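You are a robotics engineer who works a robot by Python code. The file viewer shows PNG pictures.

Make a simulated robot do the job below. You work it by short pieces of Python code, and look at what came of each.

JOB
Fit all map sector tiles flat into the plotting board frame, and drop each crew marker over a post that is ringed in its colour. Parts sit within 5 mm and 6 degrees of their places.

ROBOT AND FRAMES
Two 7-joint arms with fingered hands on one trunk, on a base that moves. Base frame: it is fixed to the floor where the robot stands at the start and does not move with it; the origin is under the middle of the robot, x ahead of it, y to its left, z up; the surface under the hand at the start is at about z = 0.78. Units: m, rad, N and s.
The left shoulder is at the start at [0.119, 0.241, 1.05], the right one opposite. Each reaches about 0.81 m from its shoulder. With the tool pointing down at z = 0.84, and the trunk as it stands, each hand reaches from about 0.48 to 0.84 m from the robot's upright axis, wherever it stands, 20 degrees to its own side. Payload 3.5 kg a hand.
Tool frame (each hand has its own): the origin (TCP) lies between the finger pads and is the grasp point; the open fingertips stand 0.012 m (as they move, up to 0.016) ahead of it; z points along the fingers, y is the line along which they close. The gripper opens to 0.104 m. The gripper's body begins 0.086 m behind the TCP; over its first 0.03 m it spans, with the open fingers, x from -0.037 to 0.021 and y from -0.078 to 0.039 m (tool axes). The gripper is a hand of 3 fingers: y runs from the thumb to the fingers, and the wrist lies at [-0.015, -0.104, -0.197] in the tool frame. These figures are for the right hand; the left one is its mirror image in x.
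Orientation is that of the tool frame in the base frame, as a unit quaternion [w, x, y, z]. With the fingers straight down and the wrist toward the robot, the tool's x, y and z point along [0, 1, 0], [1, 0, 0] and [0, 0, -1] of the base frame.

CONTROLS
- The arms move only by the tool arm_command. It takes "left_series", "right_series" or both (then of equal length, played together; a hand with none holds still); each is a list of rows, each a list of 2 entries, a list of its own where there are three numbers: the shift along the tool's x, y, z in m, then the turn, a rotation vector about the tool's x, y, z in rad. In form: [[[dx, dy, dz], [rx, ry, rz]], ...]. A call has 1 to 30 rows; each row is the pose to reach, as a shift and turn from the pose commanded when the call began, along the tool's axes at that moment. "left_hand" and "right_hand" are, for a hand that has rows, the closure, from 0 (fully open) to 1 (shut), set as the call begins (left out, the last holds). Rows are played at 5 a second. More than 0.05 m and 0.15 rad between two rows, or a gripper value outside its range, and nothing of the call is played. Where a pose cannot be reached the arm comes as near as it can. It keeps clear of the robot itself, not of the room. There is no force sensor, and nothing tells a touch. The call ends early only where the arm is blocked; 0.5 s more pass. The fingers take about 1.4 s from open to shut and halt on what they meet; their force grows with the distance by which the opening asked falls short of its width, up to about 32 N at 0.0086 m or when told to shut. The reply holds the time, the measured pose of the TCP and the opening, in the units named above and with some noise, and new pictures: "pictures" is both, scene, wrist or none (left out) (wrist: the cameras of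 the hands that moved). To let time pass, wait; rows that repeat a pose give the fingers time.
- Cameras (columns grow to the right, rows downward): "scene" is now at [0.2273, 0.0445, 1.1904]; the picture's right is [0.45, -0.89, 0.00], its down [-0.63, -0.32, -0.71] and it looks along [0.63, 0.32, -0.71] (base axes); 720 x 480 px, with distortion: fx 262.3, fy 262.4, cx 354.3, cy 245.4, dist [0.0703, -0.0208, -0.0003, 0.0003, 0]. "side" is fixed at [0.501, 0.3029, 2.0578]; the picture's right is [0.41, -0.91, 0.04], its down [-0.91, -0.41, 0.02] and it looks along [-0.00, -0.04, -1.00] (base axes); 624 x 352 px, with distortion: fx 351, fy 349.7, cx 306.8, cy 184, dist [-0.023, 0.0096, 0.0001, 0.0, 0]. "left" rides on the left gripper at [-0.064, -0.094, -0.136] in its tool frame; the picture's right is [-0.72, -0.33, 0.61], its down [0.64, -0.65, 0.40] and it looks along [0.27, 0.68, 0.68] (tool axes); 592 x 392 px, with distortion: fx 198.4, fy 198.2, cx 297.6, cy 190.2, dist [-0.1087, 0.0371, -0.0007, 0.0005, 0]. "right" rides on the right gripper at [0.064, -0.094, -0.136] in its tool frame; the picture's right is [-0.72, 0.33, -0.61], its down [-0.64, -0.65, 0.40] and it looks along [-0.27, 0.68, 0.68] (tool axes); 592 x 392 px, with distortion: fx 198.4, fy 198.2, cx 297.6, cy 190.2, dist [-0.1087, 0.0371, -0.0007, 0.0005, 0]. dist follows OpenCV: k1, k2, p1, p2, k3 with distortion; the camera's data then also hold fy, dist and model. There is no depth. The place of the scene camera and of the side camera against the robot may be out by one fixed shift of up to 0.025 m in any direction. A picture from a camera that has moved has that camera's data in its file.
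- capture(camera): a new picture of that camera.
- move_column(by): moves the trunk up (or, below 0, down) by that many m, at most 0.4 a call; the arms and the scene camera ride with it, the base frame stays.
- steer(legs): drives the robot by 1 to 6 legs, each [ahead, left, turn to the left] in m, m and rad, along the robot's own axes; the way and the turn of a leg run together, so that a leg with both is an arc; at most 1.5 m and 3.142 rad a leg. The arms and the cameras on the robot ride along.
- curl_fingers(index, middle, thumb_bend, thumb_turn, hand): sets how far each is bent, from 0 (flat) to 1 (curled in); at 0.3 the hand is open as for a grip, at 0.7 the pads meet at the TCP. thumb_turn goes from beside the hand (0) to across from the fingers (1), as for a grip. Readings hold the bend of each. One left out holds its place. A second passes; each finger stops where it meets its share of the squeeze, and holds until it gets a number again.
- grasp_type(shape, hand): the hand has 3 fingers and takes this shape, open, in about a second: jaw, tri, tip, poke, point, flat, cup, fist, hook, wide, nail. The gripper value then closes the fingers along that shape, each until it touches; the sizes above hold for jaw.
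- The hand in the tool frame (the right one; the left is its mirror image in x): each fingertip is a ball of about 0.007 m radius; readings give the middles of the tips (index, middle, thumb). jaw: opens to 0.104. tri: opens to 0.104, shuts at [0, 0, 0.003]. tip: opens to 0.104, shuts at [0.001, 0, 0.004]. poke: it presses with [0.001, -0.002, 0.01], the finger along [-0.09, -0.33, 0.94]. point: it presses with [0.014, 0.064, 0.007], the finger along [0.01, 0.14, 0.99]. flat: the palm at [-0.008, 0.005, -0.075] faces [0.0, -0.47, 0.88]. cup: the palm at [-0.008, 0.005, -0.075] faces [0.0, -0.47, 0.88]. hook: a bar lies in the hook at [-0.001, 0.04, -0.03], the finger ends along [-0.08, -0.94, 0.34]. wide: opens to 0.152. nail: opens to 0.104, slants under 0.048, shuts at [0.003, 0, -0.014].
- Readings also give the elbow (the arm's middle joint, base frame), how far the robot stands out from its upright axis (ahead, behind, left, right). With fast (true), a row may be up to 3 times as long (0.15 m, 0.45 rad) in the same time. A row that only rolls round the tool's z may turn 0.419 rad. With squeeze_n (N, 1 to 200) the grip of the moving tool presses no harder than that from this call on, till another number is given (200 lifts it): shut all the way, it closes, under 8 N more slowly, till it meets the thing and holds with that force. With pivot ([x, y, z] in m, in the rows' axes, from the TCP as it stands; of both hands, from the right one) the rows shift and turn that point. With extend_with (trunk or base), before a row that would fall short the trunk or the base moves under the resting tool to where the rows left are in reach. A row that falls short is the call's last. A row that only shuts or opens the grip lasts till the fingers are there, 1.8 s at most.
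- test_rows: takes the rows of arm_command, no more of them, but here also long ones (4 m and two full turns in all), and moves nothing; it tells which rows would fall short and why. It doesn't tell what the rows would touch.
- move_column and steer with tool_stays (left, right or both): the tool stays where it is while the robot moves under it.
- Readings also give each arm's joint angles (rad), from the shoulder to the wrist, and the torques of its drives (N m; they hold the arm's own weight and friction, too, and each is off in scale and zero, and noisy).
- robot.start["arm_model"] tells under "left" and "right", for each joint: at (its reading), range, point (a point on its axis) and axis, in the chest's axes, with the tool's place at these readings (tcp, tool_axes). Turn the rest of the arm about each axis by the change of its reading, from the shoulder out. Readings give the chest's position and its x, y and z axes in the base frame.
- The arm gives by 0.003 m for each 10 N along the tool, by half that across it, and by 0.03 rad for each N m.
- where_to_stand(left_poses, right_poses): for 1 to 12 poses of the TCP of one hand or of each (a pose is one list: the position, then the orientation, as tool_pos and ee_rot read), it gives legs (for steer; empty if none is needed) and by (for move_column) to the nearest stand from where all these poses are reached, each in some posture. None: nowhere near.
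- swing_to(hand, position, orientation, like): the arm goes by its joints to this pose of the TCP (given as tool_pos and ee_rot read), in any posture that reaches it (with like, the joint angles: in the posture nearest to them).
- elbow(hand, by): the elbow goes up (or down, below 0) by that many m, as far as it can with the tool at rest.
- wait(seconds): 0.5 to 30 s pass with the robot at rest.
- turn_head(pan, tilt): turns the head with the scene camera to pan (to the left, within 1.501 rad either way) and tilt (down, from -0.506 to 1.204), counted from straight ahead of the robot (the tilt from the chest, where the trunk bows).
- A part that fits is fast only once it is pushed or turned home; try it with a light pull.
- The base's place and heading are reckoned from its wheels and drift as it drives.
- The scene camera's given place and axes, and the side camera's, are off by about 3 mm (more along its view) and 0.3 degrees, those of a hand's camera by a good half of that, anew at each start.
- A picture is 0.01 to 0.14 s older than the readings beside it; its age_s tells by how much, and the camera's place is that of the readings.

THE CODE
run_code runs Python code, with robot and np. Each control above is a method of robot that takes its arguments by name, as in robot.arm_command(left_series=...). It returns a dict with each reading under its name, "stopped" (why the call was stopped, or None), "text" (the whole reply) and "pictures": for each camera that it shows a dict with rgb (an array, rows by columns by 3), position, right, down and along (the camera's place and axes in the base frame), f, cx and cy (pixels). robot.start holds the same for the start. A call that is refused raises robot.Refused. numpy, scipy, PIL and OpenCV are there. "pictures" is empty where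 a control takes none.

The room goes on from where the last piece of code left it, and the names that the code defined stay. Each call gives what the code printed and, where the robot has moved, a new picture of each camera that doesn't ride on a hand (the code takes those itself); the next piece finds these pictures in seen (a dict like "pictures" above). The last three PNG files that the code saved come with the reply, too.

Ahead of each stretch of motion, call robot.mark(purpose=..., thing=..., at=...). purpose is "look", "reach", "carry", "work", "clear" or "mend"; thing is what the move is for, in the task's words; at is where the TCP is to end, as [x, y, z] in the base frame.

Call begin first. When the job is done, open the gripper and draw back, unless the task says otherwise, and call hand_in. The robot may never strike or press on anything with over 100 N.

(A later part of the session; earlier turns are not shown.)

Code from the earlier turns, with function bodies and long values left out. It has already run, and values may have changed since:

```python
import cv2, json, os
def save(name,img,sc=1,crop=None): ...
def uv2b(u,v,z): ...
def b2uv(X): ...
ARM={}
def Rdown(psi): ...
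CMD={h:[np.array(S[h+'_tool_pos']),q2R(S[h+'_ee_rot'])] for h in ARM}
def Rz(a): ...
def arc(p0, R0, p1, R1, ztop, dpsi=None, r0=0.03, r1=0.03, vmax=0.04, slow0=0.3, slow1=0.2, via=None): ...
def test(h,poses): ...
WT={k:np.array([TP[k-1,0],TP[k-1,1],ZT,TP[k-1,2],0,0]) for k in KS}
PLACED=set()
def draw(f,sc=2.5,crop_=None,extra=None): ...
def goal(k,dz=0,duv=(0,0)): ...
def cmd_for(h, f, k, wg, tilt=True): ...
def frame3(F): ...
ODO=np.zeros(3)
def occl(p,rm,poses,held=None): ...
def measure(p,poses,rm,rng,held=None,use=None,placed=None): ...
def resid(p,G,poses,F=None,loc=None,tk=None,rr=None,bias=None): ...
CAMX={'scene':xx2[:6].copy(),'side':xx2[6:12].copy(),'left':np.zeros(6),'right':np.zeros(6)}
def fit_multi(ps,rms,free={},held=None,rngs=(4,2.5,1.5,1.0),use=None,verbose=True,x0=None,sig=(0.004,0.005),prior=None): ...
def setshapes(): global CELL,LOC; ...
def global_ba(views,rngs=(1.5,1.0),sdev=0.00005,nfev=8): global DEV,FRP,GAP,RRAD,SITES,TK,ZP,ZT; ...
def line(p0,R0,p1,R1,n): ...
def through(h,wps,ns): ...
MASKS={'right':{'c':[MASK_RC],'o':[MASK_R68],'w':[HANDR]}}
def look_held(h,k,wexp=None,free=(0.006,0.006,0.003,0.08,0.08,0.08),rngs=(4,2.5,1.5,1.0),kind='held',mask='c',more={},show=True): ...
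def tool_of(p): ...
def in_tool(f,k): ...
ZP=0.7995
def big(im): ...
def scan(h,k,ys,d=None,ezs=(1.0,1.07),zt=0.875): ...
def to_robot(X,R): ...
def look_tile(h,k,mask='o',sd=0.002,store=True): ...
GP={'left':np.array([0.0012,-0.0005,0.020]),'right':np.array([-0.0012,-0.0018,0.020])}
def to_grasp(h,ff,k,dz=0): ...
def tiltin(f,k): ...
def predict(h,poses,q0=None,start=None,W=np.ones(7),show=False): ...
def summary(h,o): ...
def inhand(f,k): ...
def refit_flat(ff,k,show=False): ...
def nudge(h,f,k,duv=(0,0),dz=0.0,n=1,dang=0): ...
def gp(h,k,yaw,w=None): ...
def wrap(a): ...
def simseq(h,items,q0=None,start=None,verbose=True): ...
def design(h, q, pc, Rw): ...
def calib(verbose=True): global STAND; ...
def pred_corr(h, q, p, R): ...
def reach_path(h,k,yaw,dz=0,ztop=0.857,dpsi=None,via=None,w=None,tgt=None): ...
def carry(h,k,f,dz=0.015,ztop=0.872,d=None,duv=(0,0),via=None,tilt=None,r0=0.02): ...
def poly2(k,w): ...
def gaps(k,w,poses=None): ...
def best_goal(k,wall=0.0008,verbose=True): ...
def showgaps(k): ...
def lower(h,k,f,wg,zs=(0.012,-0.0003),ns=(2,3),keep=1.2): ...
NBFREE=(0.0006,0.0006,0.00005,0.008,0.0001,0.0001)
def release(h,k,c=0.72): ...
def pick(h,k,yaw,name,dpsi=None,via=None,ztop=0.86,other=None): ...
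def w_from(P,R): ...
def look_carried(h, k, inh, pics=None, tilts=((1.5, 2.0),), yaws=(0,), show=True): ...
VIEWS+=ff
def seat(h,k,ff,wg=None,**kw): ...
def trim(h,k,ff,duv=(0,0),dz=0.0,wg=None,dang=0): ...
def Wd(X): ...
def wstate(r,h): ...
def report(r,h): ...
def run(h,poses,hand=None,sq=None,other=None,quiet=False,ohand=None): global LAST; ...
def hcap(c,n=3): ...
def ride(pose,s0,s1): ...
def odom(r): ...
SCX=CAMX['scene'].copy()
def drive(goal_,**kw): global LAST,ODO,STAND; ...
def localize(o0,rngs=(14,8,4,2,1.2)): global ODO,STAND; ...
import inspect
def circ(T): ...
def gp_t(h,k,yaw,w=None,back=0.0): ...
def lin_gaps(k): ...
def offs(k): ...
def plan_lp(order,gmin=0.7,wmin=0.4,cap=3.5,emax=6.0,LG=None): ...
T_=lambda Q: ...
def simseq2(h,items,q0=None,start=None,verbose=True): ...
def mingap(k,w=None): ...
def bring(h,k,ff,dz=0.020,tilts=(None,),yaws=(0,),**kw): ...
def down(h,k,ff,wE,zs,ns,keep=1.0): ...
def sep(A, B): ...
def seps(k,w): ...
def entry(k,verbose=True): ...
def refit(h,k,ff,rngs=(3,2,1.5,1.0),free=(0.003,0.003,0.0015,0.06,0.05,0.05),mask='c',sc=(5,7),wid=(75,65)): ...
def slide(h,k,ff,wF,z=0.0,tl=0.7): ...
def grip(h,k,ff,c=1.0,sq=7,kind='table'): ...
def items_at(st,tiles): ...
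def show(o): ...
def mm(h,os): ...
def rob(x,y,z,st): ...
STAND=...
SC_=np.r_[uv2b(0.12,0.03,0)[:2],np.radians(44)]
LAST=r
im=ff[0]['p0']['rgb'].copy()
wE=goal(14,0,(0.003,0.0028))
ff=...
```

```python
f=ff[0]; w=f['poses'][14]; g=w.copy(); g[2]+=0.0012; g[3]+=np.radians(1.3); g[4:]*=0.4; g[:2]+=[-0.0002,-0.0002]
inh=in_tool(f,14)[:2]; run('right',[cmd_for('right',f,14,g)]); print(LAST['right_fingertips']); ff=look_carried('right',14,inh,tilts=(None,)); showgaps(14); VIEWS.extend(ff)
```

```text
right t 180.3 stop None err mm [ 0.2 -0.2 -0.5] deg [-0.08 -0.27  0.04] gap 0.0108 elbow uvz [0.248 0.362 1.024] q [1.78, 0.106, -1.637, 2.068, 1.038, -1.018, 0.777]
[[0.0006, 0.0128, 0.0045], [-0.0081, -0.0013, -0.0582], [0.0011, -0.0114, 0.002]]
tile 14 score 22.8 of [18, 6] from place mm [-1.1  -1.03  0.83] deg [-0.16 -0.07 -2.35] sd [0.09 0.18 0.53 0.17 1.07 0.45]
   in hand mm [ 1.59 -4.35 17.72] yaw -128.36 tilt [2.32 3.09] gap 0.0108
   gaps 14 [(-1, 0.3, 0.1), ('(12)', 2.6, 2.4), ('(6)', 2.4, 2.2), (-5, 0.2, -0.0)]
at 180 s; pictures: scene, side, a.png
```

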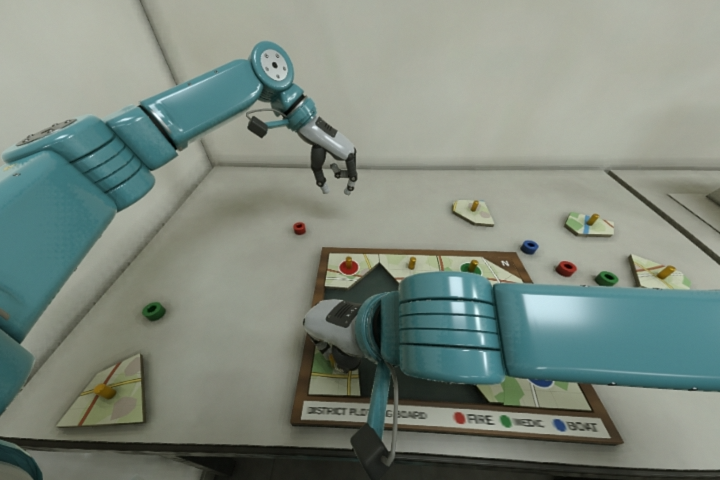

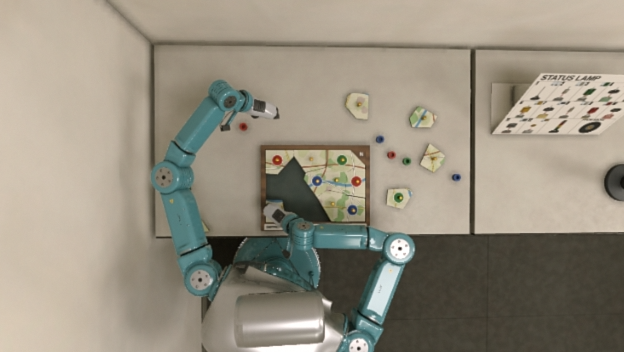

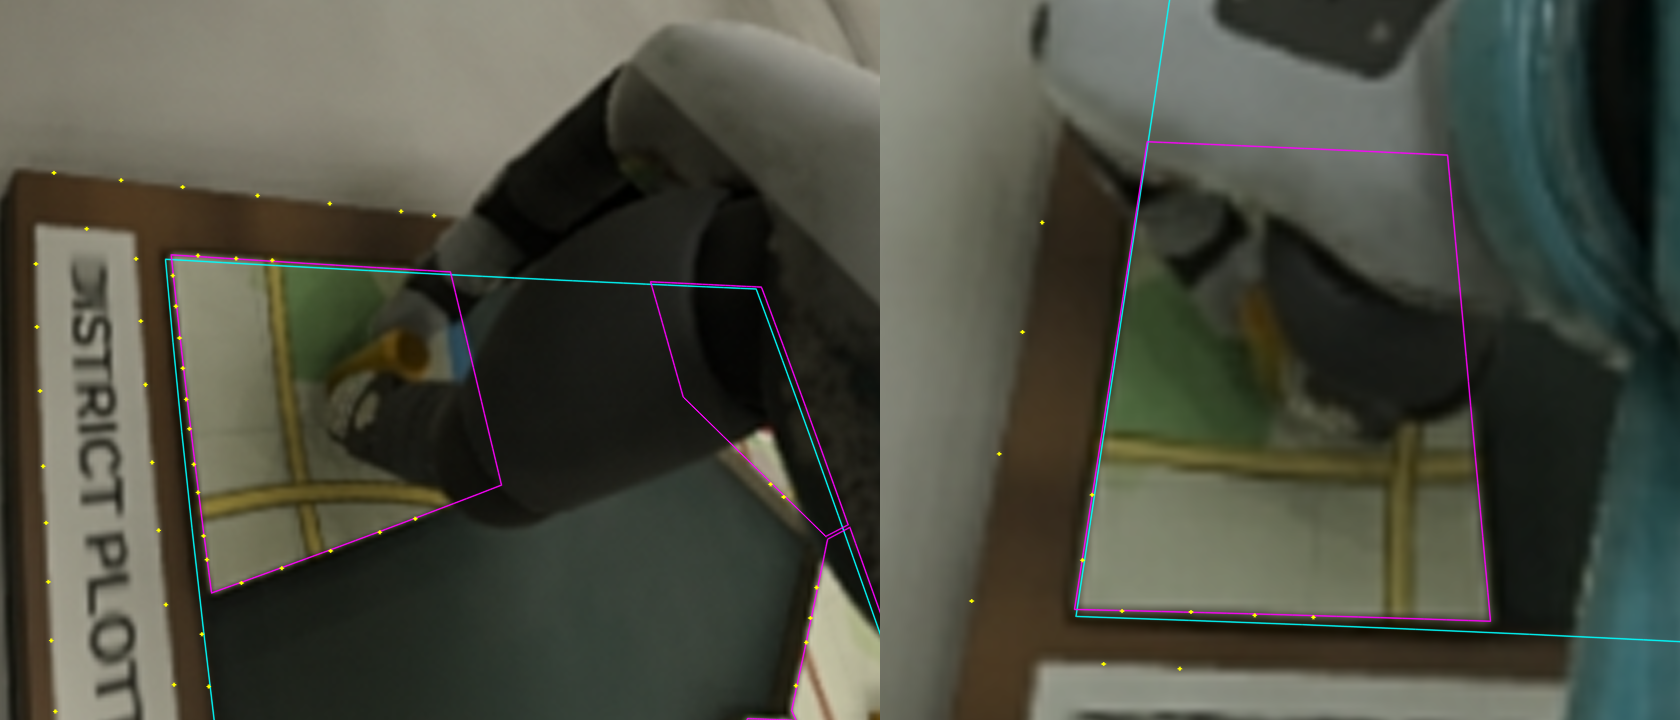

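```python
ff=release('right',14)
SB_=STAND.copy()
for x,y,yw in [(0.44,-0.33,55),(0.43,-0.32,60),(0.45,-0.30,60)]:
    pk=(rob(x,y,0.885,SB_),Rdown(np.radians(yw))); pr=arc(*CMD['right'],*pk,0.88,via=[rob(0.47,-0.08,0.88,SB_)],r0=0.016); print(summary('right',predict('right',pr)),b2uv(ride(pk,SB_,SC_)[0]).round(3))
```

```text
right n 119 held 13 med 0.67 cam mm [-0.4  5.6  0. ] deg [ 0.2  -0.16  0.05]
scene n 131 held 6 med 0.59 cam mm [-5.3 -5.1  1.6] deg [ 0.35 -0.18 -0.02]
tile 14 from place mm [-0.96 -0.99 -0.24] deg [-0.14  0.01 -0.  ] sd [0.13 0.1  0.22 0.17 0.06 0.06] in tool [ 1.6 -4.3 19.7]
   gaps 14 [(-1, 0.3, 0.1), ('(12)', 2.4, 2.2), ('(6)', 2.3, 2.2), (-5, 0.3, 0.2)]
margin 0.28 (j4 row 11/17) q4min 2.07 |q6|min 1.00 q2max 1.59 elbow z 1.036..1.054 u 0.25..0.42 wrist u -0.03 qend [ 1.83  1.59 -1.44  2.13  1.91 -1.08 -0.47] [0.282 0.555]
margin 0.28 (j4 row 11/16) q4min 2.07 |q6|min 1.00 q2max 1.59 elbow z 1.036..1.054 u 0.25..0.42 wrist u -0.03 qend [ 1.82  1.59 -1.43  2.15  1.95 -1.1  -0.54] [0.276 0.543]
margin 0.32 (j4 row 10/16) q4min 2.07 |q6|min 1.00 q2max 1.49 elbow z 1.036..1.053 u 0.25..0.42 wrist u -0.03 qend [ 1.82  1.49 -1.42  2.12  1.91 -1.08 -0.47] [0.251 0.555]
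at 182 s; pictures: scene, side, a.png
```

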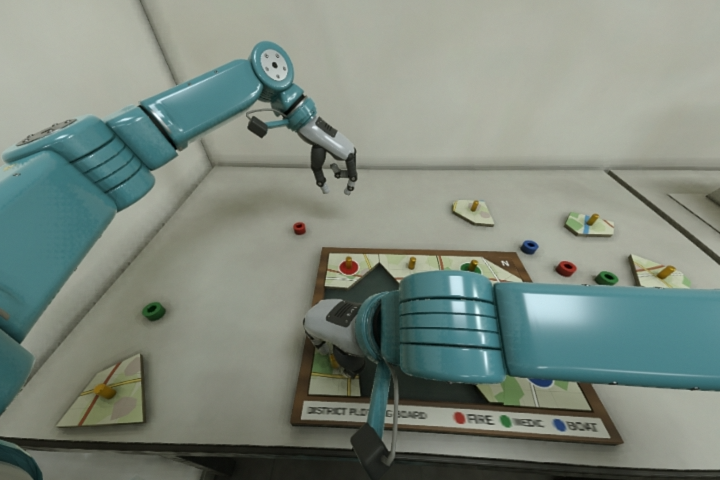

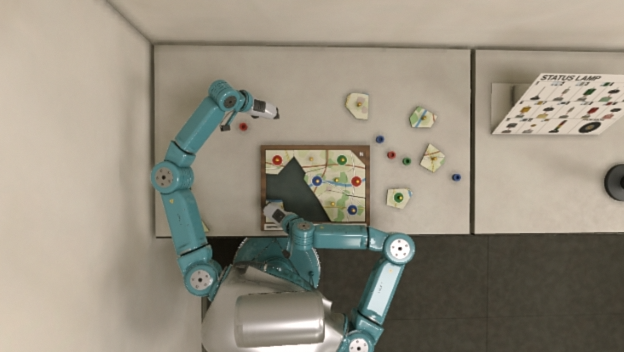

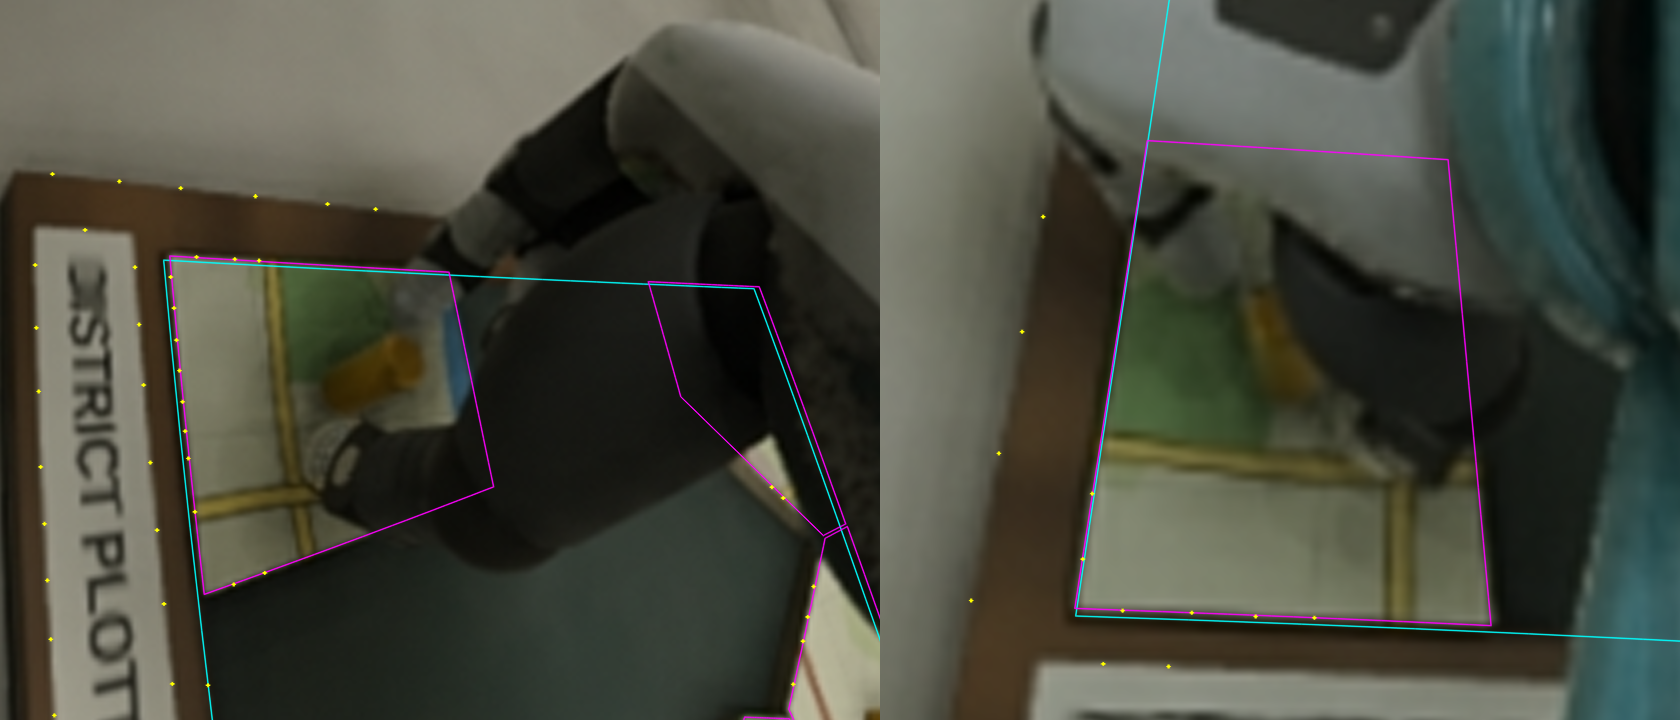

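```python
pk=(rob(0.44,-0.33,0.885,SB_),Rdown(np.radians(58))); pr=arc(*CMD['right'],*pk,0.88,via=[rob(0.47,-0.08,0.88,SB_)],r0=0.016); assert test('right',pr).startswith('every')
robot.mark(purpose='clear',thing='map sector tile 14',at=[float(x) for x in pk[0]])
run('right',pr)
vs=hcap('scene'); f=fit_multi([vs],[None],free={k:list(NBFREE) for k in PLACED},rngs=(3,1.5,1.0))[0]; print({k:((f['poses'][k]-WT[k])[:2]*1000).round(1).tolist() for k in PLACED}); print(SCX,f['x'])
f=fit_multi([vs],[None],rngs=(3,1.5,1.0))[0]; VIEWS.append(f); SCX=np.r_[Rz(-STAND[2])@f['x'][:3],Rz(-STAND[2])@f['x'][3:]]; save('b.png',draw(f,4,(280,230,630,450)))
err0={h:Rz(-STAND[2])@(wstate(LAST,h)[0]-CMD[h][0]) for h in ARM}
robot.mark(purpose='reach',thing='map sector tile 10',at=[float(x) for x in gp('left',10,15)[0]])
r,o0=drive(SC_); localize(o0)
```

```text
right t 185.6 stop None err mm [ 2.   0.9 -0.6] deg [-0.14 -0.08  0.23] gap 0.0308 elbow uvz [ 0.406 -0.01   1.054] q [1.749, 1.574, -1.356, 2.105, 1.943, -1.098, -0.546]
scene n 422 held 0 med 0.54 cam mm [-5.3 -5.2  1.8] deg [ 0.34 -0.18 -0.02]
{1: [0.2, -0.1], 2: [0.3, -0.6], 3: [-0.2, 0.4], 4: [0.0, -0.0], 5: [0.1, -0.1], 8: [0.0, -0.0], 9: [0.0, 0.1], 13: [0.2, -0.2], 14: [0.1, 0.1]}
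[-0.0053 -0.0057  0.0019  0.0052 -0.0029 -0.0006] [-0.0053 -0.0052  0.0018  0.006  -0.0031 -0.0003]
scene n 423 held 0 med 0.63 cam mm [-5.3 -5.1  1.8] deg [ 0.33 -0.17 -0.02]
None [0.0779, -0.1052, 0.803] [0.1509, -0.03, 1.0565] [0.675, 0.24, 0.51, 0.605] []
scene n 317 held 0 med 0.75 cam mm [-3.5 -5.4  1.6] deg [ 0.3   0.09 -1.61]
drift mm [-3.5  1.9 -0.2] deg [-0.06 -0.03 -1.6 ]
left t 188.3 stop None err mm [ 2.5  2.7 -1.6] deg [-0.06  0.1   0.4 ] gap 0.0294 elbow uvz [-0.413  0.195  1.032] q [1.733, 0.817, -1.236, 1.129, 1.906, -1.37, -0.939]
right t 188.3 stop None err mm [ 5.7  6.8 -0.2] deg [ 0.01 -0.11  0.43] gap 0.0308 elbow uvz [0.577 0.351 1.055] q [1.749, 1.574, -1.356, 2.105, 1.943, -1.098, -0.545]
scene n 318 held 0 med 0.74 cam mm [-0.2 -7.3  1.6] deg [ 0.3   0.09 -0.02]
stand [0.1196 0.0193] 44.376131612100394
at 188 s; pictures: scene, side, b.png, a.png
```

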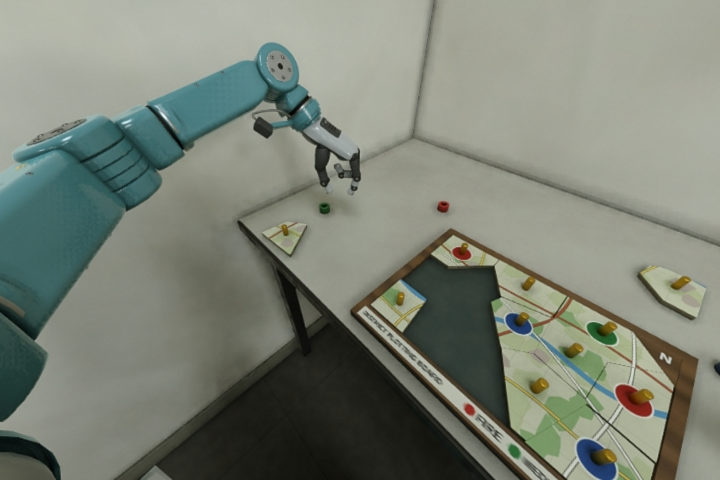

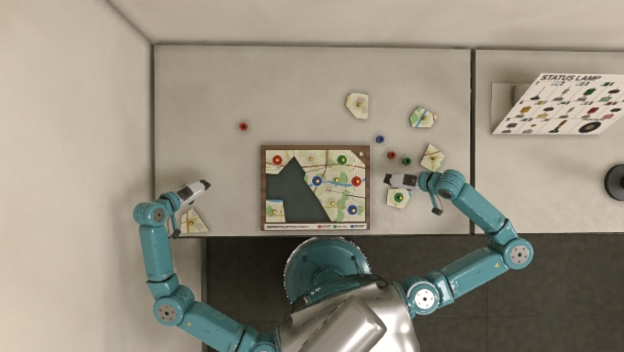

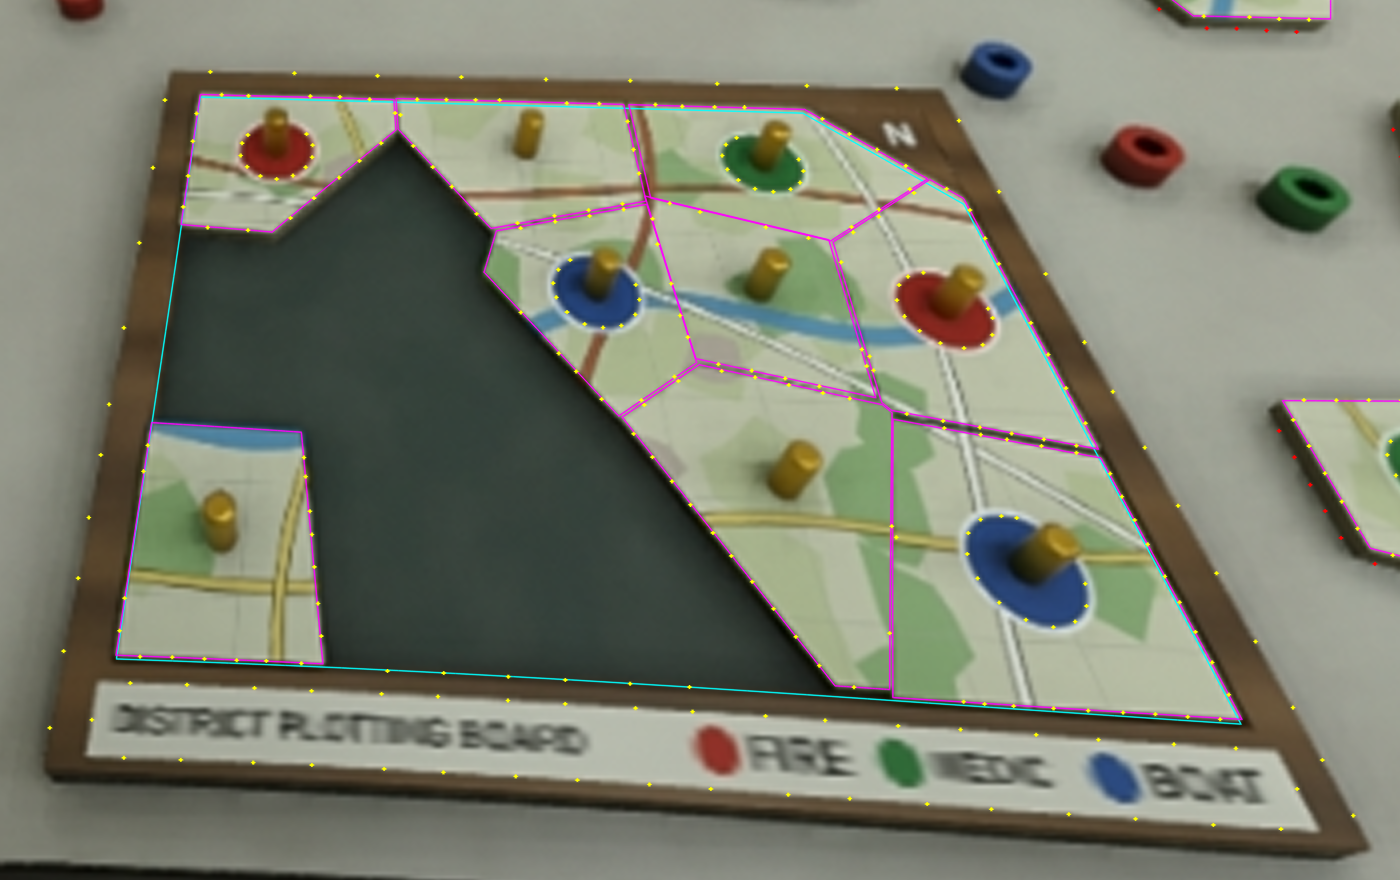

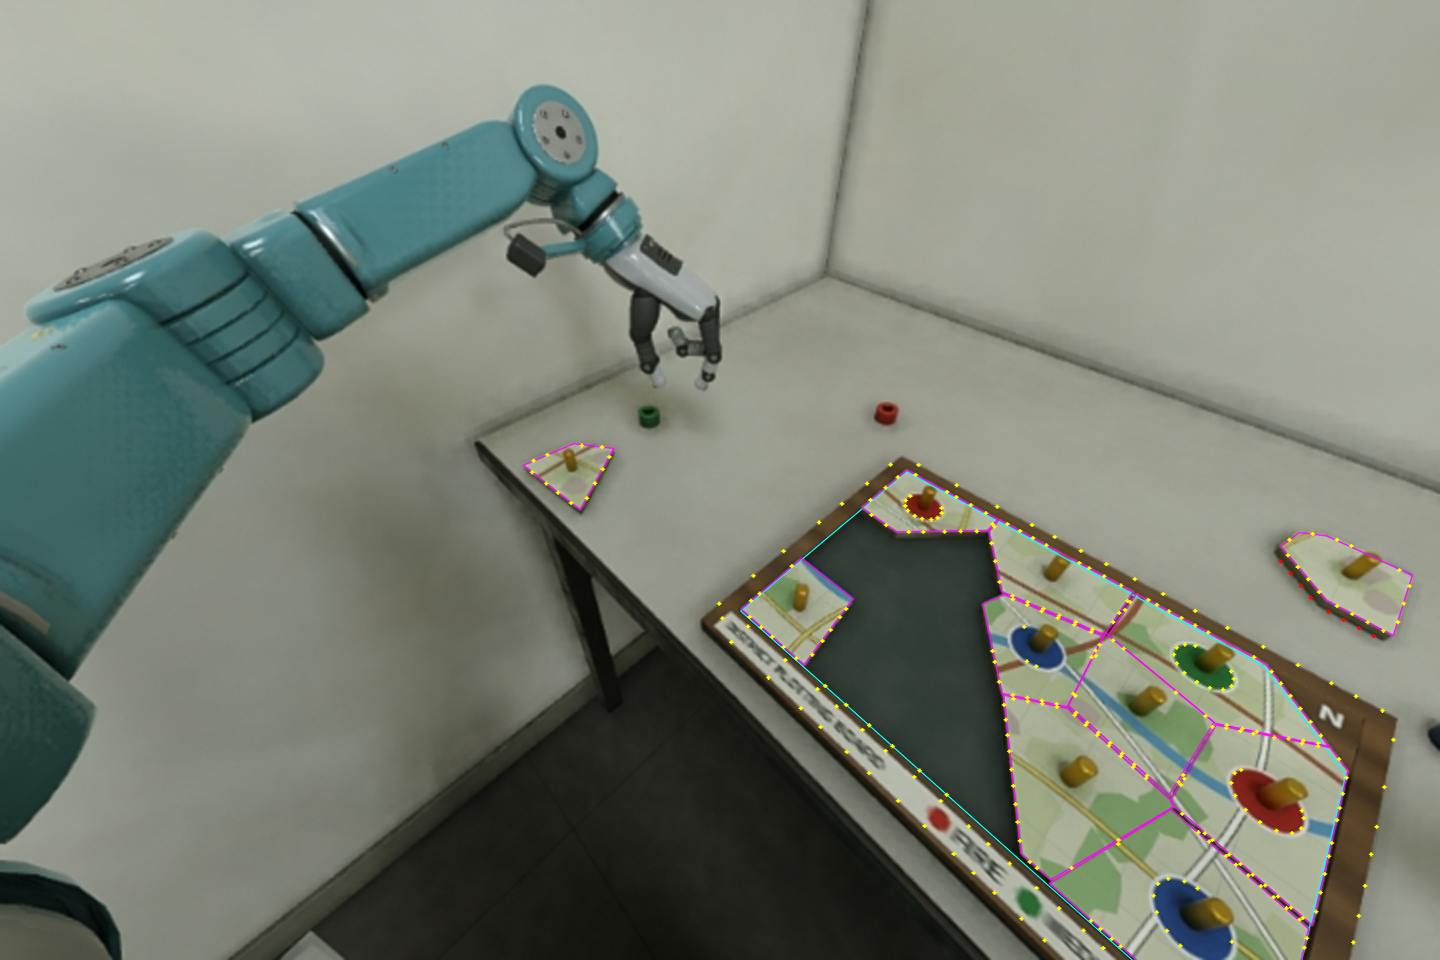

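```python
s0=STAND.copy(); STAND=s0+[0.0053,0.0025,np.radians(0.2)]
for h in ARM: CMD[h]=ride(CMD[h],s0,STAND); report(LAST,h)
for y in (10,20,30): simseq2('left',[dict(k=10,yaw=y,vc=[uv2b(-0.2,0.54,0.872)])])
print(entry(10))
```

```text
left t 188.3 stop None err mm [-0.5 -0.7 -1.6] deg [-0.06  0.1   0.2 ] gap 0.0294 elbow uvz [-0.413  0.195  1.032] q [1.733, 0.817, -1.236, 1.129, 1.906, -1.37, -0.939]
right t 188.3 stop None err mm [ 0.7  2.4 -0.2] deg [ 0.01 -0.11  0.23] gap 0.0308 elbow uvz [0.577 0.351 1.055] q [1.749, 1.574, -1.356, 2.105, 1.943, -1.098, -0.545]
 reach 10 10 margin 0.67 (j6 row 0/8) q4min 1.20 |q6|min 0.87 q2max 1.36 elbow z 1.028..1.028 u -0.45..-0.42 wrist u -0.47 qend [ 1.53  1.36 -1.34  1.76  1.65 -0.87 -0.27]
 carry 10 6 margin 0.35 (j4 row 14/17) q4min 1.76 |q6|min 0.92 q2max 1.36 elbow z 0.997..0.997 u -0.45..-0.31 wrist u -0.47 qend [ 1.67  0.31 -1.54  2.15  0.81 -1.39  1.19]
 reach 10 20 margin 0.67 (j6 row 0/10) q4min 1.19 |q6|min 0.85 q2max 1.38 elbow z 1.030..1.030 u -0.45..-0.42 wrist u -0.46 qend [ 1.54  1.38 -1.37  1.84  1.47 -0.85  0.04]
 carry 10 16 margin 0.35 (j4 row 14/17) q4min 1.84 |q6|min 0.89 q2max 1.38 elbow z 0.998..0.998 u -0.45..-0.29 wrist u -0.45 qend [ 1.67  0.25 -1.55  2.15  0.78 -1.52  1.38]
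 reach 10 30 margin 0.60 (j4 row 8/11) q4min 1.19 |q6|min 0.87 q2max 1.39 elbow z 1.031..1.031 u -0.45..-0.42 wrist u -0.46 qend [ 1.56  1.39 -1.39  1.9   1.28 -0.87  0.35]
 carry 10 26 margin 0.32 (j6 row 14/17) q4min 1.91 |q6|min 0.91 q2max 1.39 elbow z 1.000..1.000 u -0.45..-0.28 wrist u -0.43 qend [ 1.68  0.19 -1.56  2.14  0.77 -1.65  1.56]
final [ 2.2 -0.  -0. ] entry [-2.3  2.3 -0. ] room 3.5 seps {1: 2.7, 2: 3.5} {1: 2.0, 2: 0.8}
(array([0.0161, 0.4462, 0.7996, 0.0022, 0.    , 0.    ]), array([0.0117, 0.4485, 0.7996, 0.0022, 0.    , 0.    ]), np.float64(3.5))
at 188 s; pictures: none, as the robot has not moved
```

```python
ff=pick('left',10,18,'triangular')
```

```text
reach 10 10 corr [-0.5 -0.4  0.1] margin 0.67 (j6 row 0/10) q4min 1.19 |q6|min 0.85 q2max 1.38 elbow z 1.030..1.030 u -0.45..-0.42 wrist u -0.46 qend [ 1.54  1.37 -1.36  1.82  1.51 -0.85 -0.03]
left t 190.7 stop None err mm [-1.2 -0.2 -0.4] deg [-0.16 -0.02  0.12] gap 0.0294 elbow uvz [-0.444  0.026  1.026] q [1.489, 1.377, -1.309, 1.822, 1.501, -0.85, -0.03]
left n 49 held 0 med 1.5 cam mm [ 6.7 -0.1  0.9] deg [-0.49  0.26  0.01]
scene n 313 held 0 med 0.73 cam mm [-0.2 -7.3  1.8] deg [ 0.3   0.1  -0.01]
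tile update mm [-0.5  0. ] 0.08 post in tool [ 1.2 -9.6 15.6] tool - cmd [ 5.  -0.7 -1.3]
left n 31 held 22 med 0.22 cam mm [ 6.1 -0.8 -0.3] deg [-0.11 -0.07 -0.08]
scene n 313 held 9 med 0.73 cam mm [-0.3 -7.4  1.8] deg [ 0.3   0.09 -0.01]
tile 10 from place mm [-439.59  -38.65   -8.27] deg [ 4.26 -0.01  0.01] sd [0.27 0.19 0.1  0.09 0.06 0.06] in tool [-1.4 -4.9 16.5]
left t 193.0 stop None err mm [-2.  -1.7 -1.3] deg [-0.16 -0.02  0.12] gap 0.0057 elbow uvz [-0.449  0.028  1.029] q [1.485, 1.393, -1.306, 1.827, 1.515, -0.848, -0.045]
[[-0.0012, 0.0102, 0.0047], [0.0087, -0.0048, -0.0528], [0.0003, -0.0121, 0.0036]] [0.66, 0.97, 0.67, 1.0]
left n 37 held 28 med 0.21 cam mm [ 5.9 -0.4 -0.6] deg [-0.1  -0.12 -0.14]
scene n 315 held 10 med 0.73 cam mm [-0.2 -7.3  1.7] deg [ 0.3   0.1  -0.01]
tile 10 from place mm [-439.3   -37.73   -8.3 ] deg [ 2.23 -0.08 -0.04] sd [0.35 0.21 0.28 0.1  0.2  0.19] in tool [-1.8 -4.2 16.2]
   moved [ 0.3  0.9 -0. ] [-2.03 -0.08 -0.05]
   in hand mm [-1.77 -4.16 16.23] yaw 171.37 tilt [-0.2   0.17] gap 0.0057
at 193 s; pictures: scene, side, a.png
```

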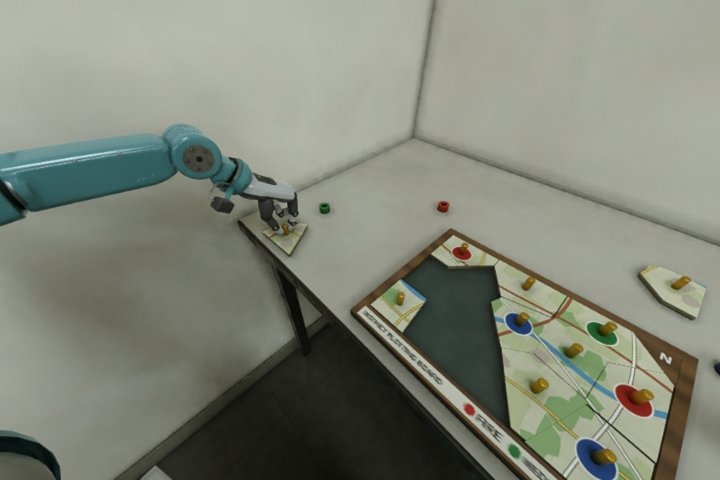

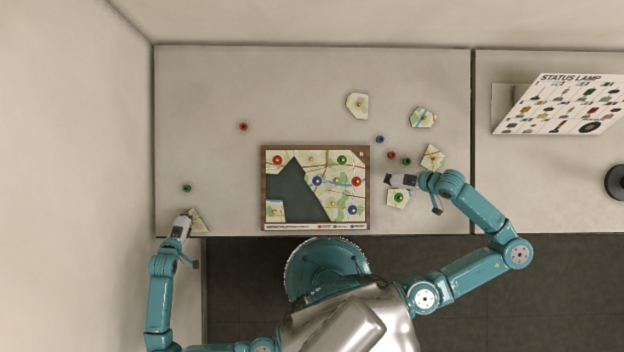

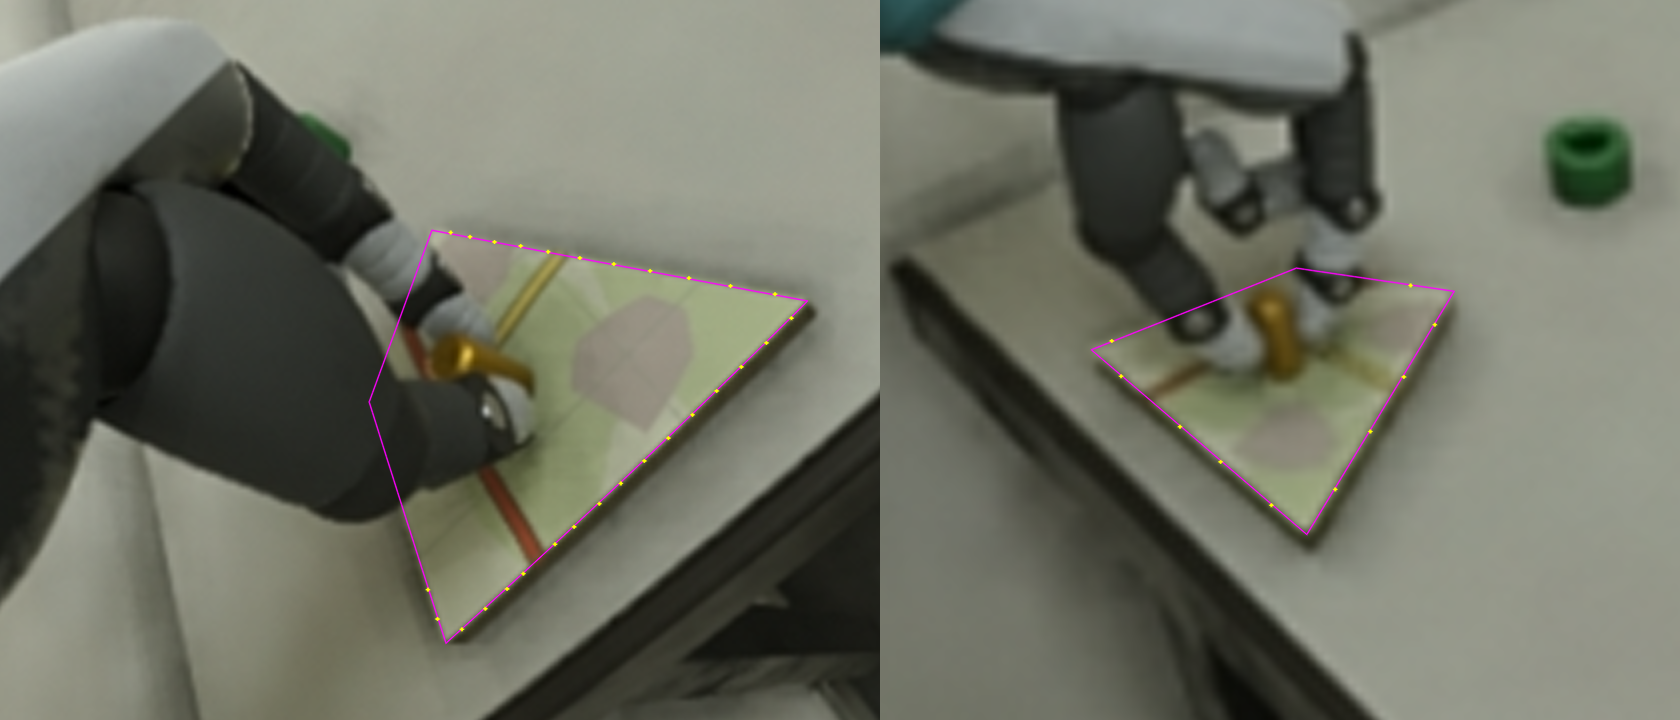

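```python
def shift_world(dx):
    # the robot really stands dx further on: move the estimates, keep the fitted views as they are
    global ODO,STAND
    d=np.r_[dx,0]; ODO=ODO+d; STAND=STAND+d
    for h in ARM: CMD[h]=[CMD[h][0]+d,CMD[h][1]]; CAMX[h]=CAMX[h]-np.r_[d,0,0,0]
    CAMX['scene']=CAMX['scene']-np.r_[d,0,0,0]
    for f in VIEWS:
        if f['p0'].get('stand',np.zeros(3))[2]>0.5 and f['p0']['cam']!='side':
            f['p0']=dict(f['p0']); f['p0']['position']=f['p0']['position']+d; f['p0']['stand']=f['p0']['stand']+d; f['x']=f['x']-np.r_[d,0,0,0]
            if 'xp' in f: f['xp']=f['xp']-np.r_[d,0,0,0]
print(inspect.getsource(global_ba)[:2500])
shift_world(np.array([0.005,0.0]))
ff=bring('left',10,ff,via=[uv2b(-0.2,0.54,0.874)],tilts=((0.7,1.5),),yaws=(-3,0,3))
```

```text
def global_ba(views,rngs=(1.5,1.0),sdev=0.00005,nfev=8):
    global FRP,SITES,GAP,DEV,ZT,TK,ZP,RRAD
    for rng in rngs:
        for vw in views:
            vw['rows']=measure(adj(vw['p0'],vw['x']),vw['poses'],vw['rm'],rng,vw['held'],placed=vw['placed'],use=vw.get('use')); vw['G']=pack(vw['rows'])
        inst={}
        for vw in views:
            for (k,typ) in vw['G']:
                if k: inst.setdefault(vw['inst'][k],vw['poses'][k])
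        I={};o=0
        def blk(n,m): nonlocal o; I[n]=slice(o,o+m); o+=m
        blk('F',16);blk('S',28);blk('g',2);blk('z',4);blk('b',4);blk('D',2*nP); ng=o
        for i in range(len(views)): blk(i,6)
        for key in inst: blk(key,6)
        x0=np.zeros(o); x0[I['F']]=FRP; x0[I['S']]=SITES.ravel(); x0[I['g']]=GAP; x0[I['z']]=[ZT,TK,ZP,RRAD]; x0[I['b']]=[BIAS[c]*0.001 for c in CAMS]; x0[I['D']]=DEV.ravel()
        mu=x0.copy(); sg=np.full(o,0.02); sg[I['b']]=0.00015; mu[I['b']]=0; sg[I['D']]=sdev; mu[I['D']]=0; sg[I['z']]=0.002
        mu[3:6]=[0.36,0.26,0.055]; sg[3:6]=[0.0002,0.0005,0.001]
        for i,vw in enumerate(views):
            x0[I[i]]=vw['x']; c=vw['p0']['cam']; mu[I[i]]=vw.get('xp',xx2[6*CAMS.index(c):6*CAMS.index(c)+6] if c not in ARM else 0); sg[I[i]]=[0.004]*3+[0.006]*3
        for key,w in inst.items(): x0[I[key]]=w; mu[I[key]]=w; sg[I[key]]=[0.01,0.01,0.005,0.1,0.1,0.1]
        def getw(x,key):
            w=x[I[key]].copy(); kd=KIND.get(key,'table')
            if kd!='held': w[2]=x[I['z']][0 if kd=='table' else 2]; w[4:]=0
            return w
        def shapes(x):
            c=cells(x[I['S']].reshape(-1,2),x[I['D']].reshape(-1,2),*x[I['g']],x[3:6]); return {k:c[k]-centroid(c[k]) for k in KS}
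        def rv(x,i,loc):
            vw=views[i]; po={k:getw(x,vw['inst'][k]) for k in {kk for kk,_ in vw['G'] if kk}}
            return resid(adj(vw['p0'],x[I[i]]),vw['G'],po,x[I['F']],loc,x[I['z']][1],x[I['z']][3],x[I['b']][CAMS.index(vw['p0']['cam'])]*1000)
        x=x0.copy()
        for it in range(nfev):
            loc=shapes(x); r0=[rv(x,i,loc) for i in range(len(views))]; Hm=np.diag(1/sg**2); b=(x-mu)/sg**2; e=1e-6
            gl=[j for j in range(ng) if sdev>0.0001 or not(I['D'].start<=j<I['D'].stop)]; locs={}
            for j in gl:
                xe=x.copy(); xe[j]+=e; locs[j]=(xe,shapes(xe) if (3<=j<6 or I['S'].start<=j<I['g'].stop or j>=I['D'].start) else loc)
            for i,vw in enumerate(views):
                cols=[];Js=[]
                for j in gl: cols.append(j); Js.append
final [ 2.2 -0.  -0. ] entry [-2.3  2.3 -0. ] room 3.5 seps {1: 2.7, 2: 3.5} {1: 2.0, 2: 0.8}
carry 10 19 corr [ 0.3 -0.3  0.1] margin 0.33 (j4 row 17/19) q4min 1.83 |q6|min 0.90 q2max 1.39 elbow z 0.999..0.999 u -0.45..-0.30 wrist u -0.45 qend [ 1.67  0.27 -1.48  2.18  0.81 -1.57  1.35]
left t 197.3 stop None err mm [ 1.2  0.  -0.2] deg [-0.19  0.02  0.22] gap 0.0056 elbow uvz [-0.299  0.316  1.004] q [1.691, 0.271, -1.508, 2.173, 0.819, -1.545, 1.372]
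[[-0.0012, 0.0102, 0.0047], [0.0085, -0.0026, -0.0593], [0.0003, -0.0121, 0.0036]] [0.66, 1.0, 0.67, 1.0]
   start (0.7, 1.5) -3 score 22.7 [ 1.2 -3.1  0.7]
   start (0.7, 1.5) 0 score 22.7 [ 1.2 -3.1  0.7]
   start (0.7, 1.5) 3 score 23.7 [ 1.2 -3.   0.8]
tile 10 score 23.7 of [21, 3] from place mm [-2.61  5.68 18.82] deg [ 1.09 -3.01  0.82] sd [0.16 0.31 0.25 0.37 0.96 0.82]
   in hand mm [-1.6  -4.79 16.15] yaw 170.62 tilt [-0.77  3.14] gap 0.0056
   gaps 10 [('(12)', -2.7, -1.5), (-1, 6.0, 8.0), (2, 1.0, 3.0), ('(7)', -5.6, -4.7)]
at 197 s; pictures: scene, side, a.png
```

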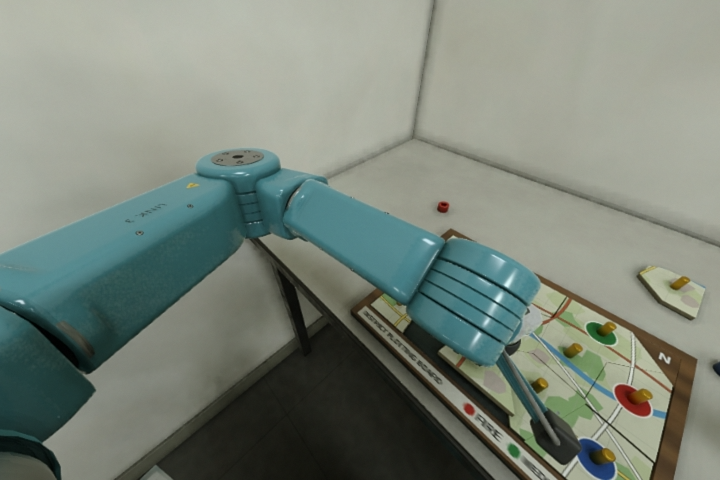

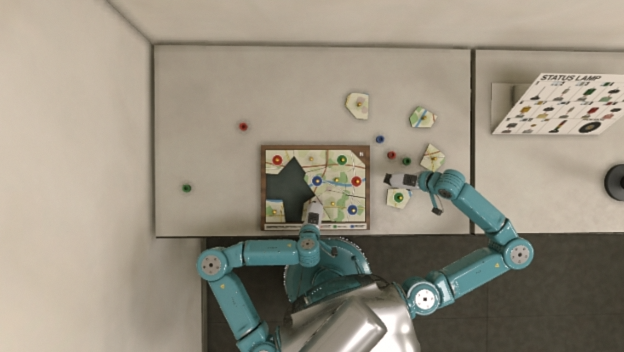

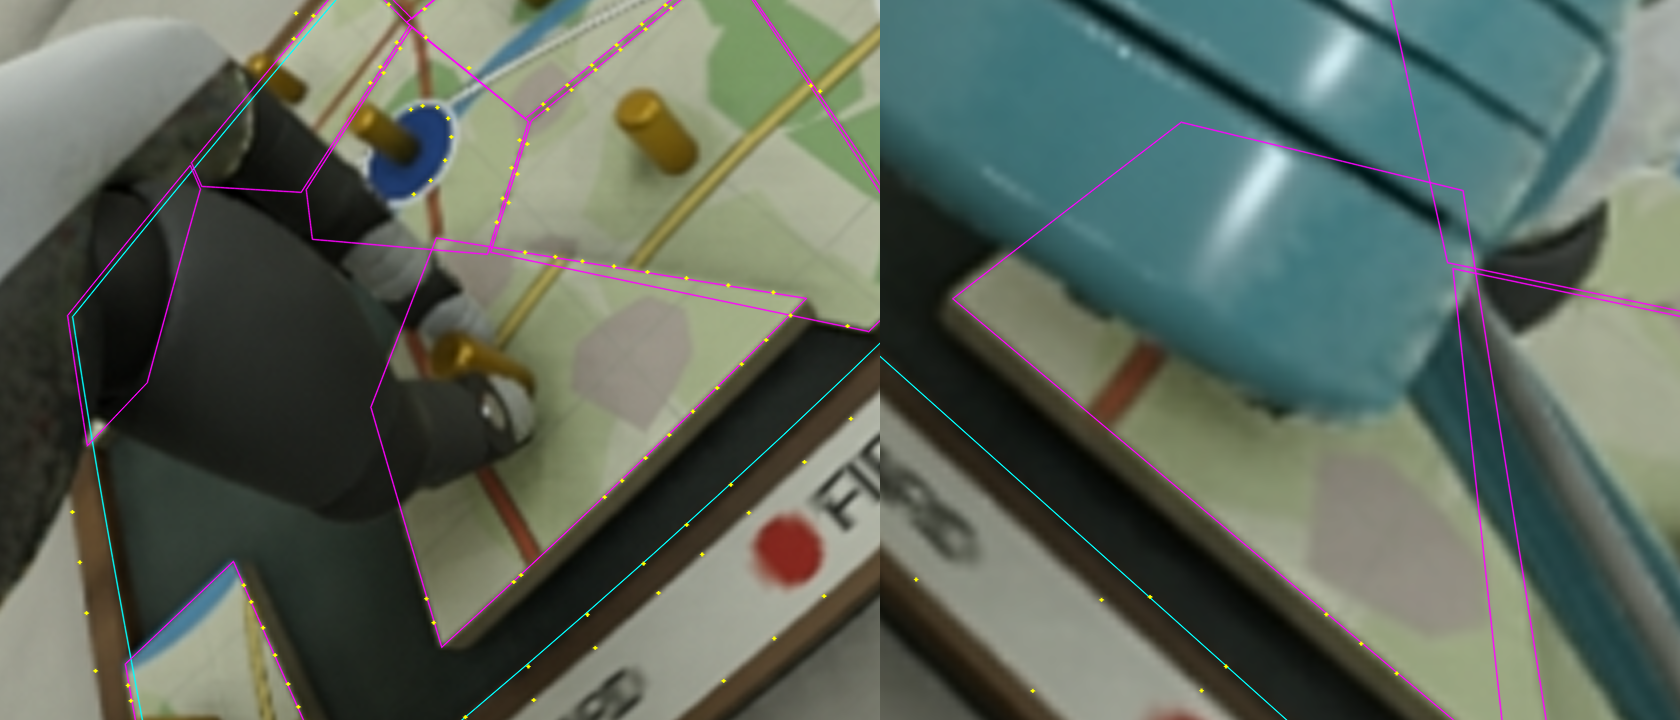

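```python
wE=goal(10,0,(-0.005,0.004)); print(seps(10,wE),mingap(10,wE)); ff[0]['poses'][10][4:]*=0.8
ff=down('left',10,ff,wE,zs=(0.015,0.0028),ns=(2,3))
```

```text
{1: np.float64(3.9), 2: np.float64(5.0)} 5.002892583756892
left t 198.7 stop None err mm [ 1.  -0.1 -1.7] deg [0.04 0.27 0.58] gap 0.0062 elbow uvz [-0.304  0.309  0.991] q [1.648, 0.295, -1.555, 2.213, 0.712, -1.517, 1.389]
[[-0.0012, 0.0102, 0.0047], [0.0085, -0.0026, -0.0593], [-0.0008, -0.0113, 0.0029]]
tile 10 score 21.6 of [22, 0] from place mm [-3.52  2.51  2.41] deg [ 2.03 -0.47  0.34] sd [0.17 0.46 0.27 0.61 1.27 1.32]
   in hand mm [-2.23 -5.23 15.37] yaw 168.88 tilt [-0.7   2.94] gap 0.0062
   gaps 10 [('(12)', -3.4, -1.2), (-1, 2.1, 5.8), (2, 2.4, 6.1), ('(7)', -4.0, -2.2)]
at 199 s; pictures: scene, side, a.png
```

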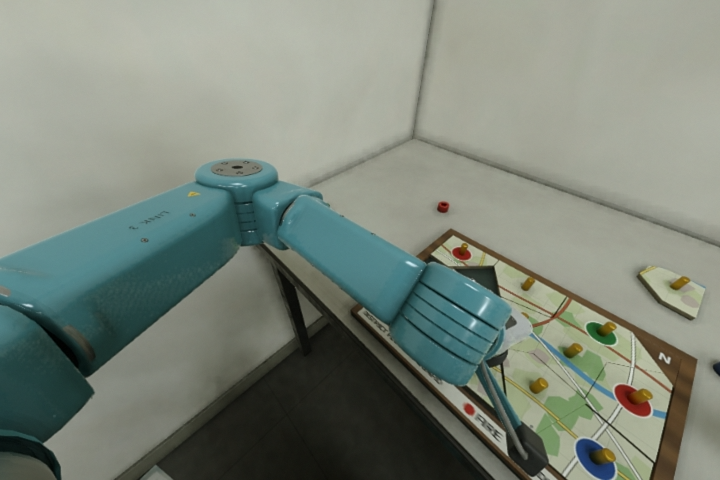

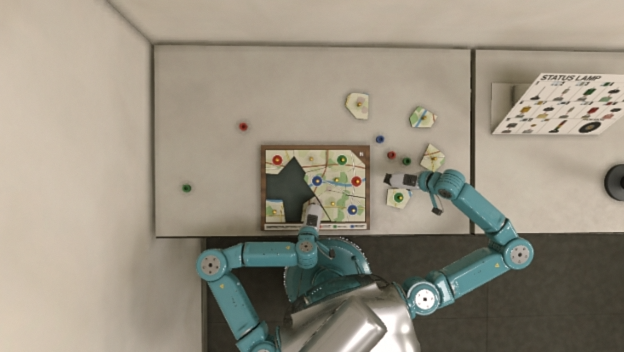

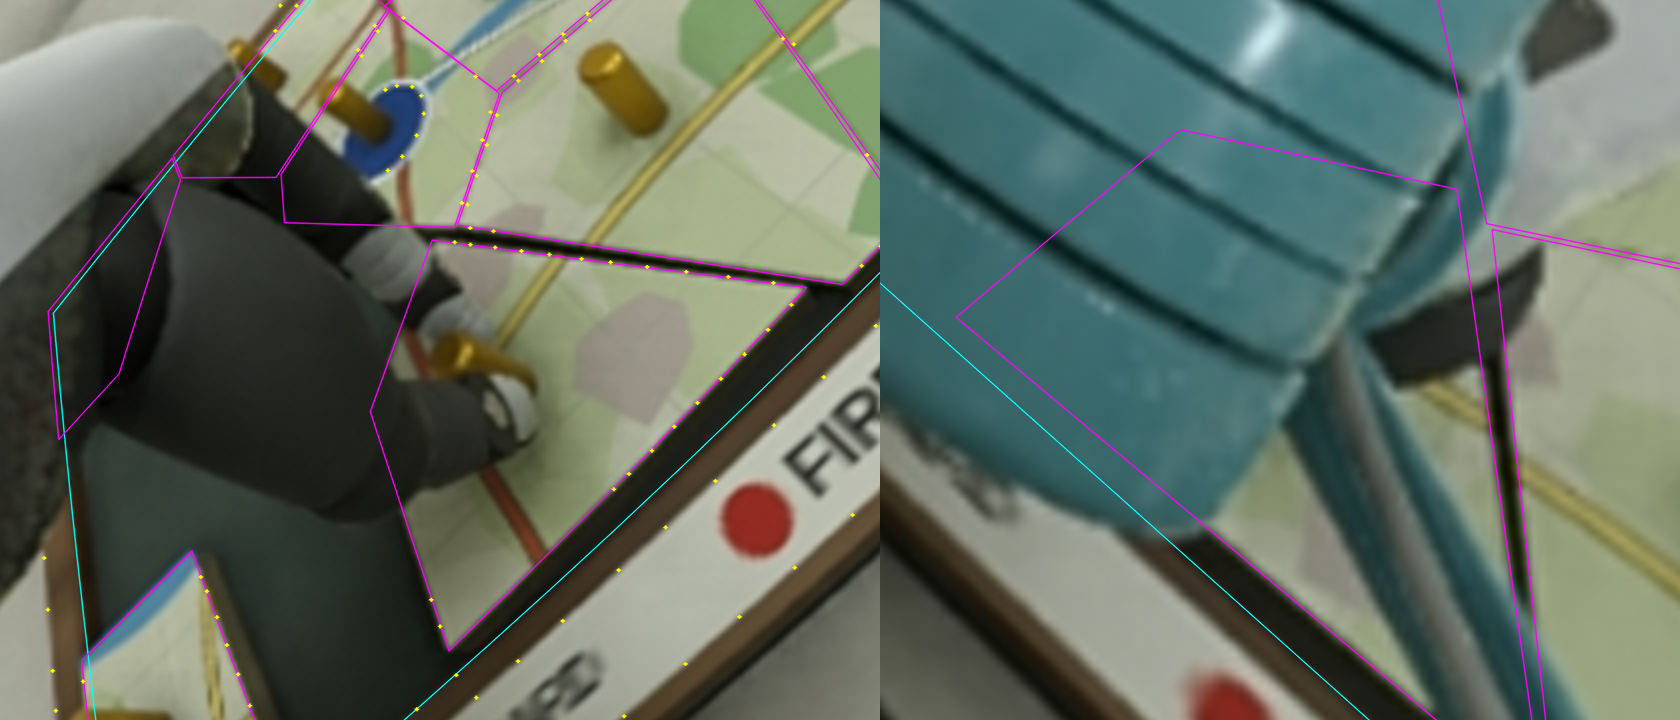

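```python
wF=goal(10,0,(0.0013,-0.0002)); ff=slide('left',10,ff,wF,z=0.0014,tl=1.0)
```

```text
left t 199.6 stop None err mm [ 1.3 -2.1 -2. ] deg [0.04 0.18 0.48] gap 0.0062 elbow uvz [-0.301  0.311  0.994] q [1.646, 0.288, -1.559, 2.217, 0.712, -1.503, 1.37]
[[-0.0012, 0.0102, 0.0047], [0.0085, -0.0026, -0.0593], [-0.0008, -0.0113, 0.0029]]
tile 10 score 21.5 of [22, 0] from place mm [ 2.12 -0.28  0.49] deg [ 0.21 -0.95  0.79] sd [0.16 0.46 0.27 0.61 1.29 1.28]
   in hand mm [-1.58 -4.96 16.64] yaw 168.67 tilt [-0.97  3.53] gap 0.0062
   gaps 10 [('(12)', 3.3, 3.5), (-1, 0.8, 1.1), (2, 0.8, 1.2), ('(7)', 2.5, 2.7)]
at 200 s; pictures: scene, side, a.png
```

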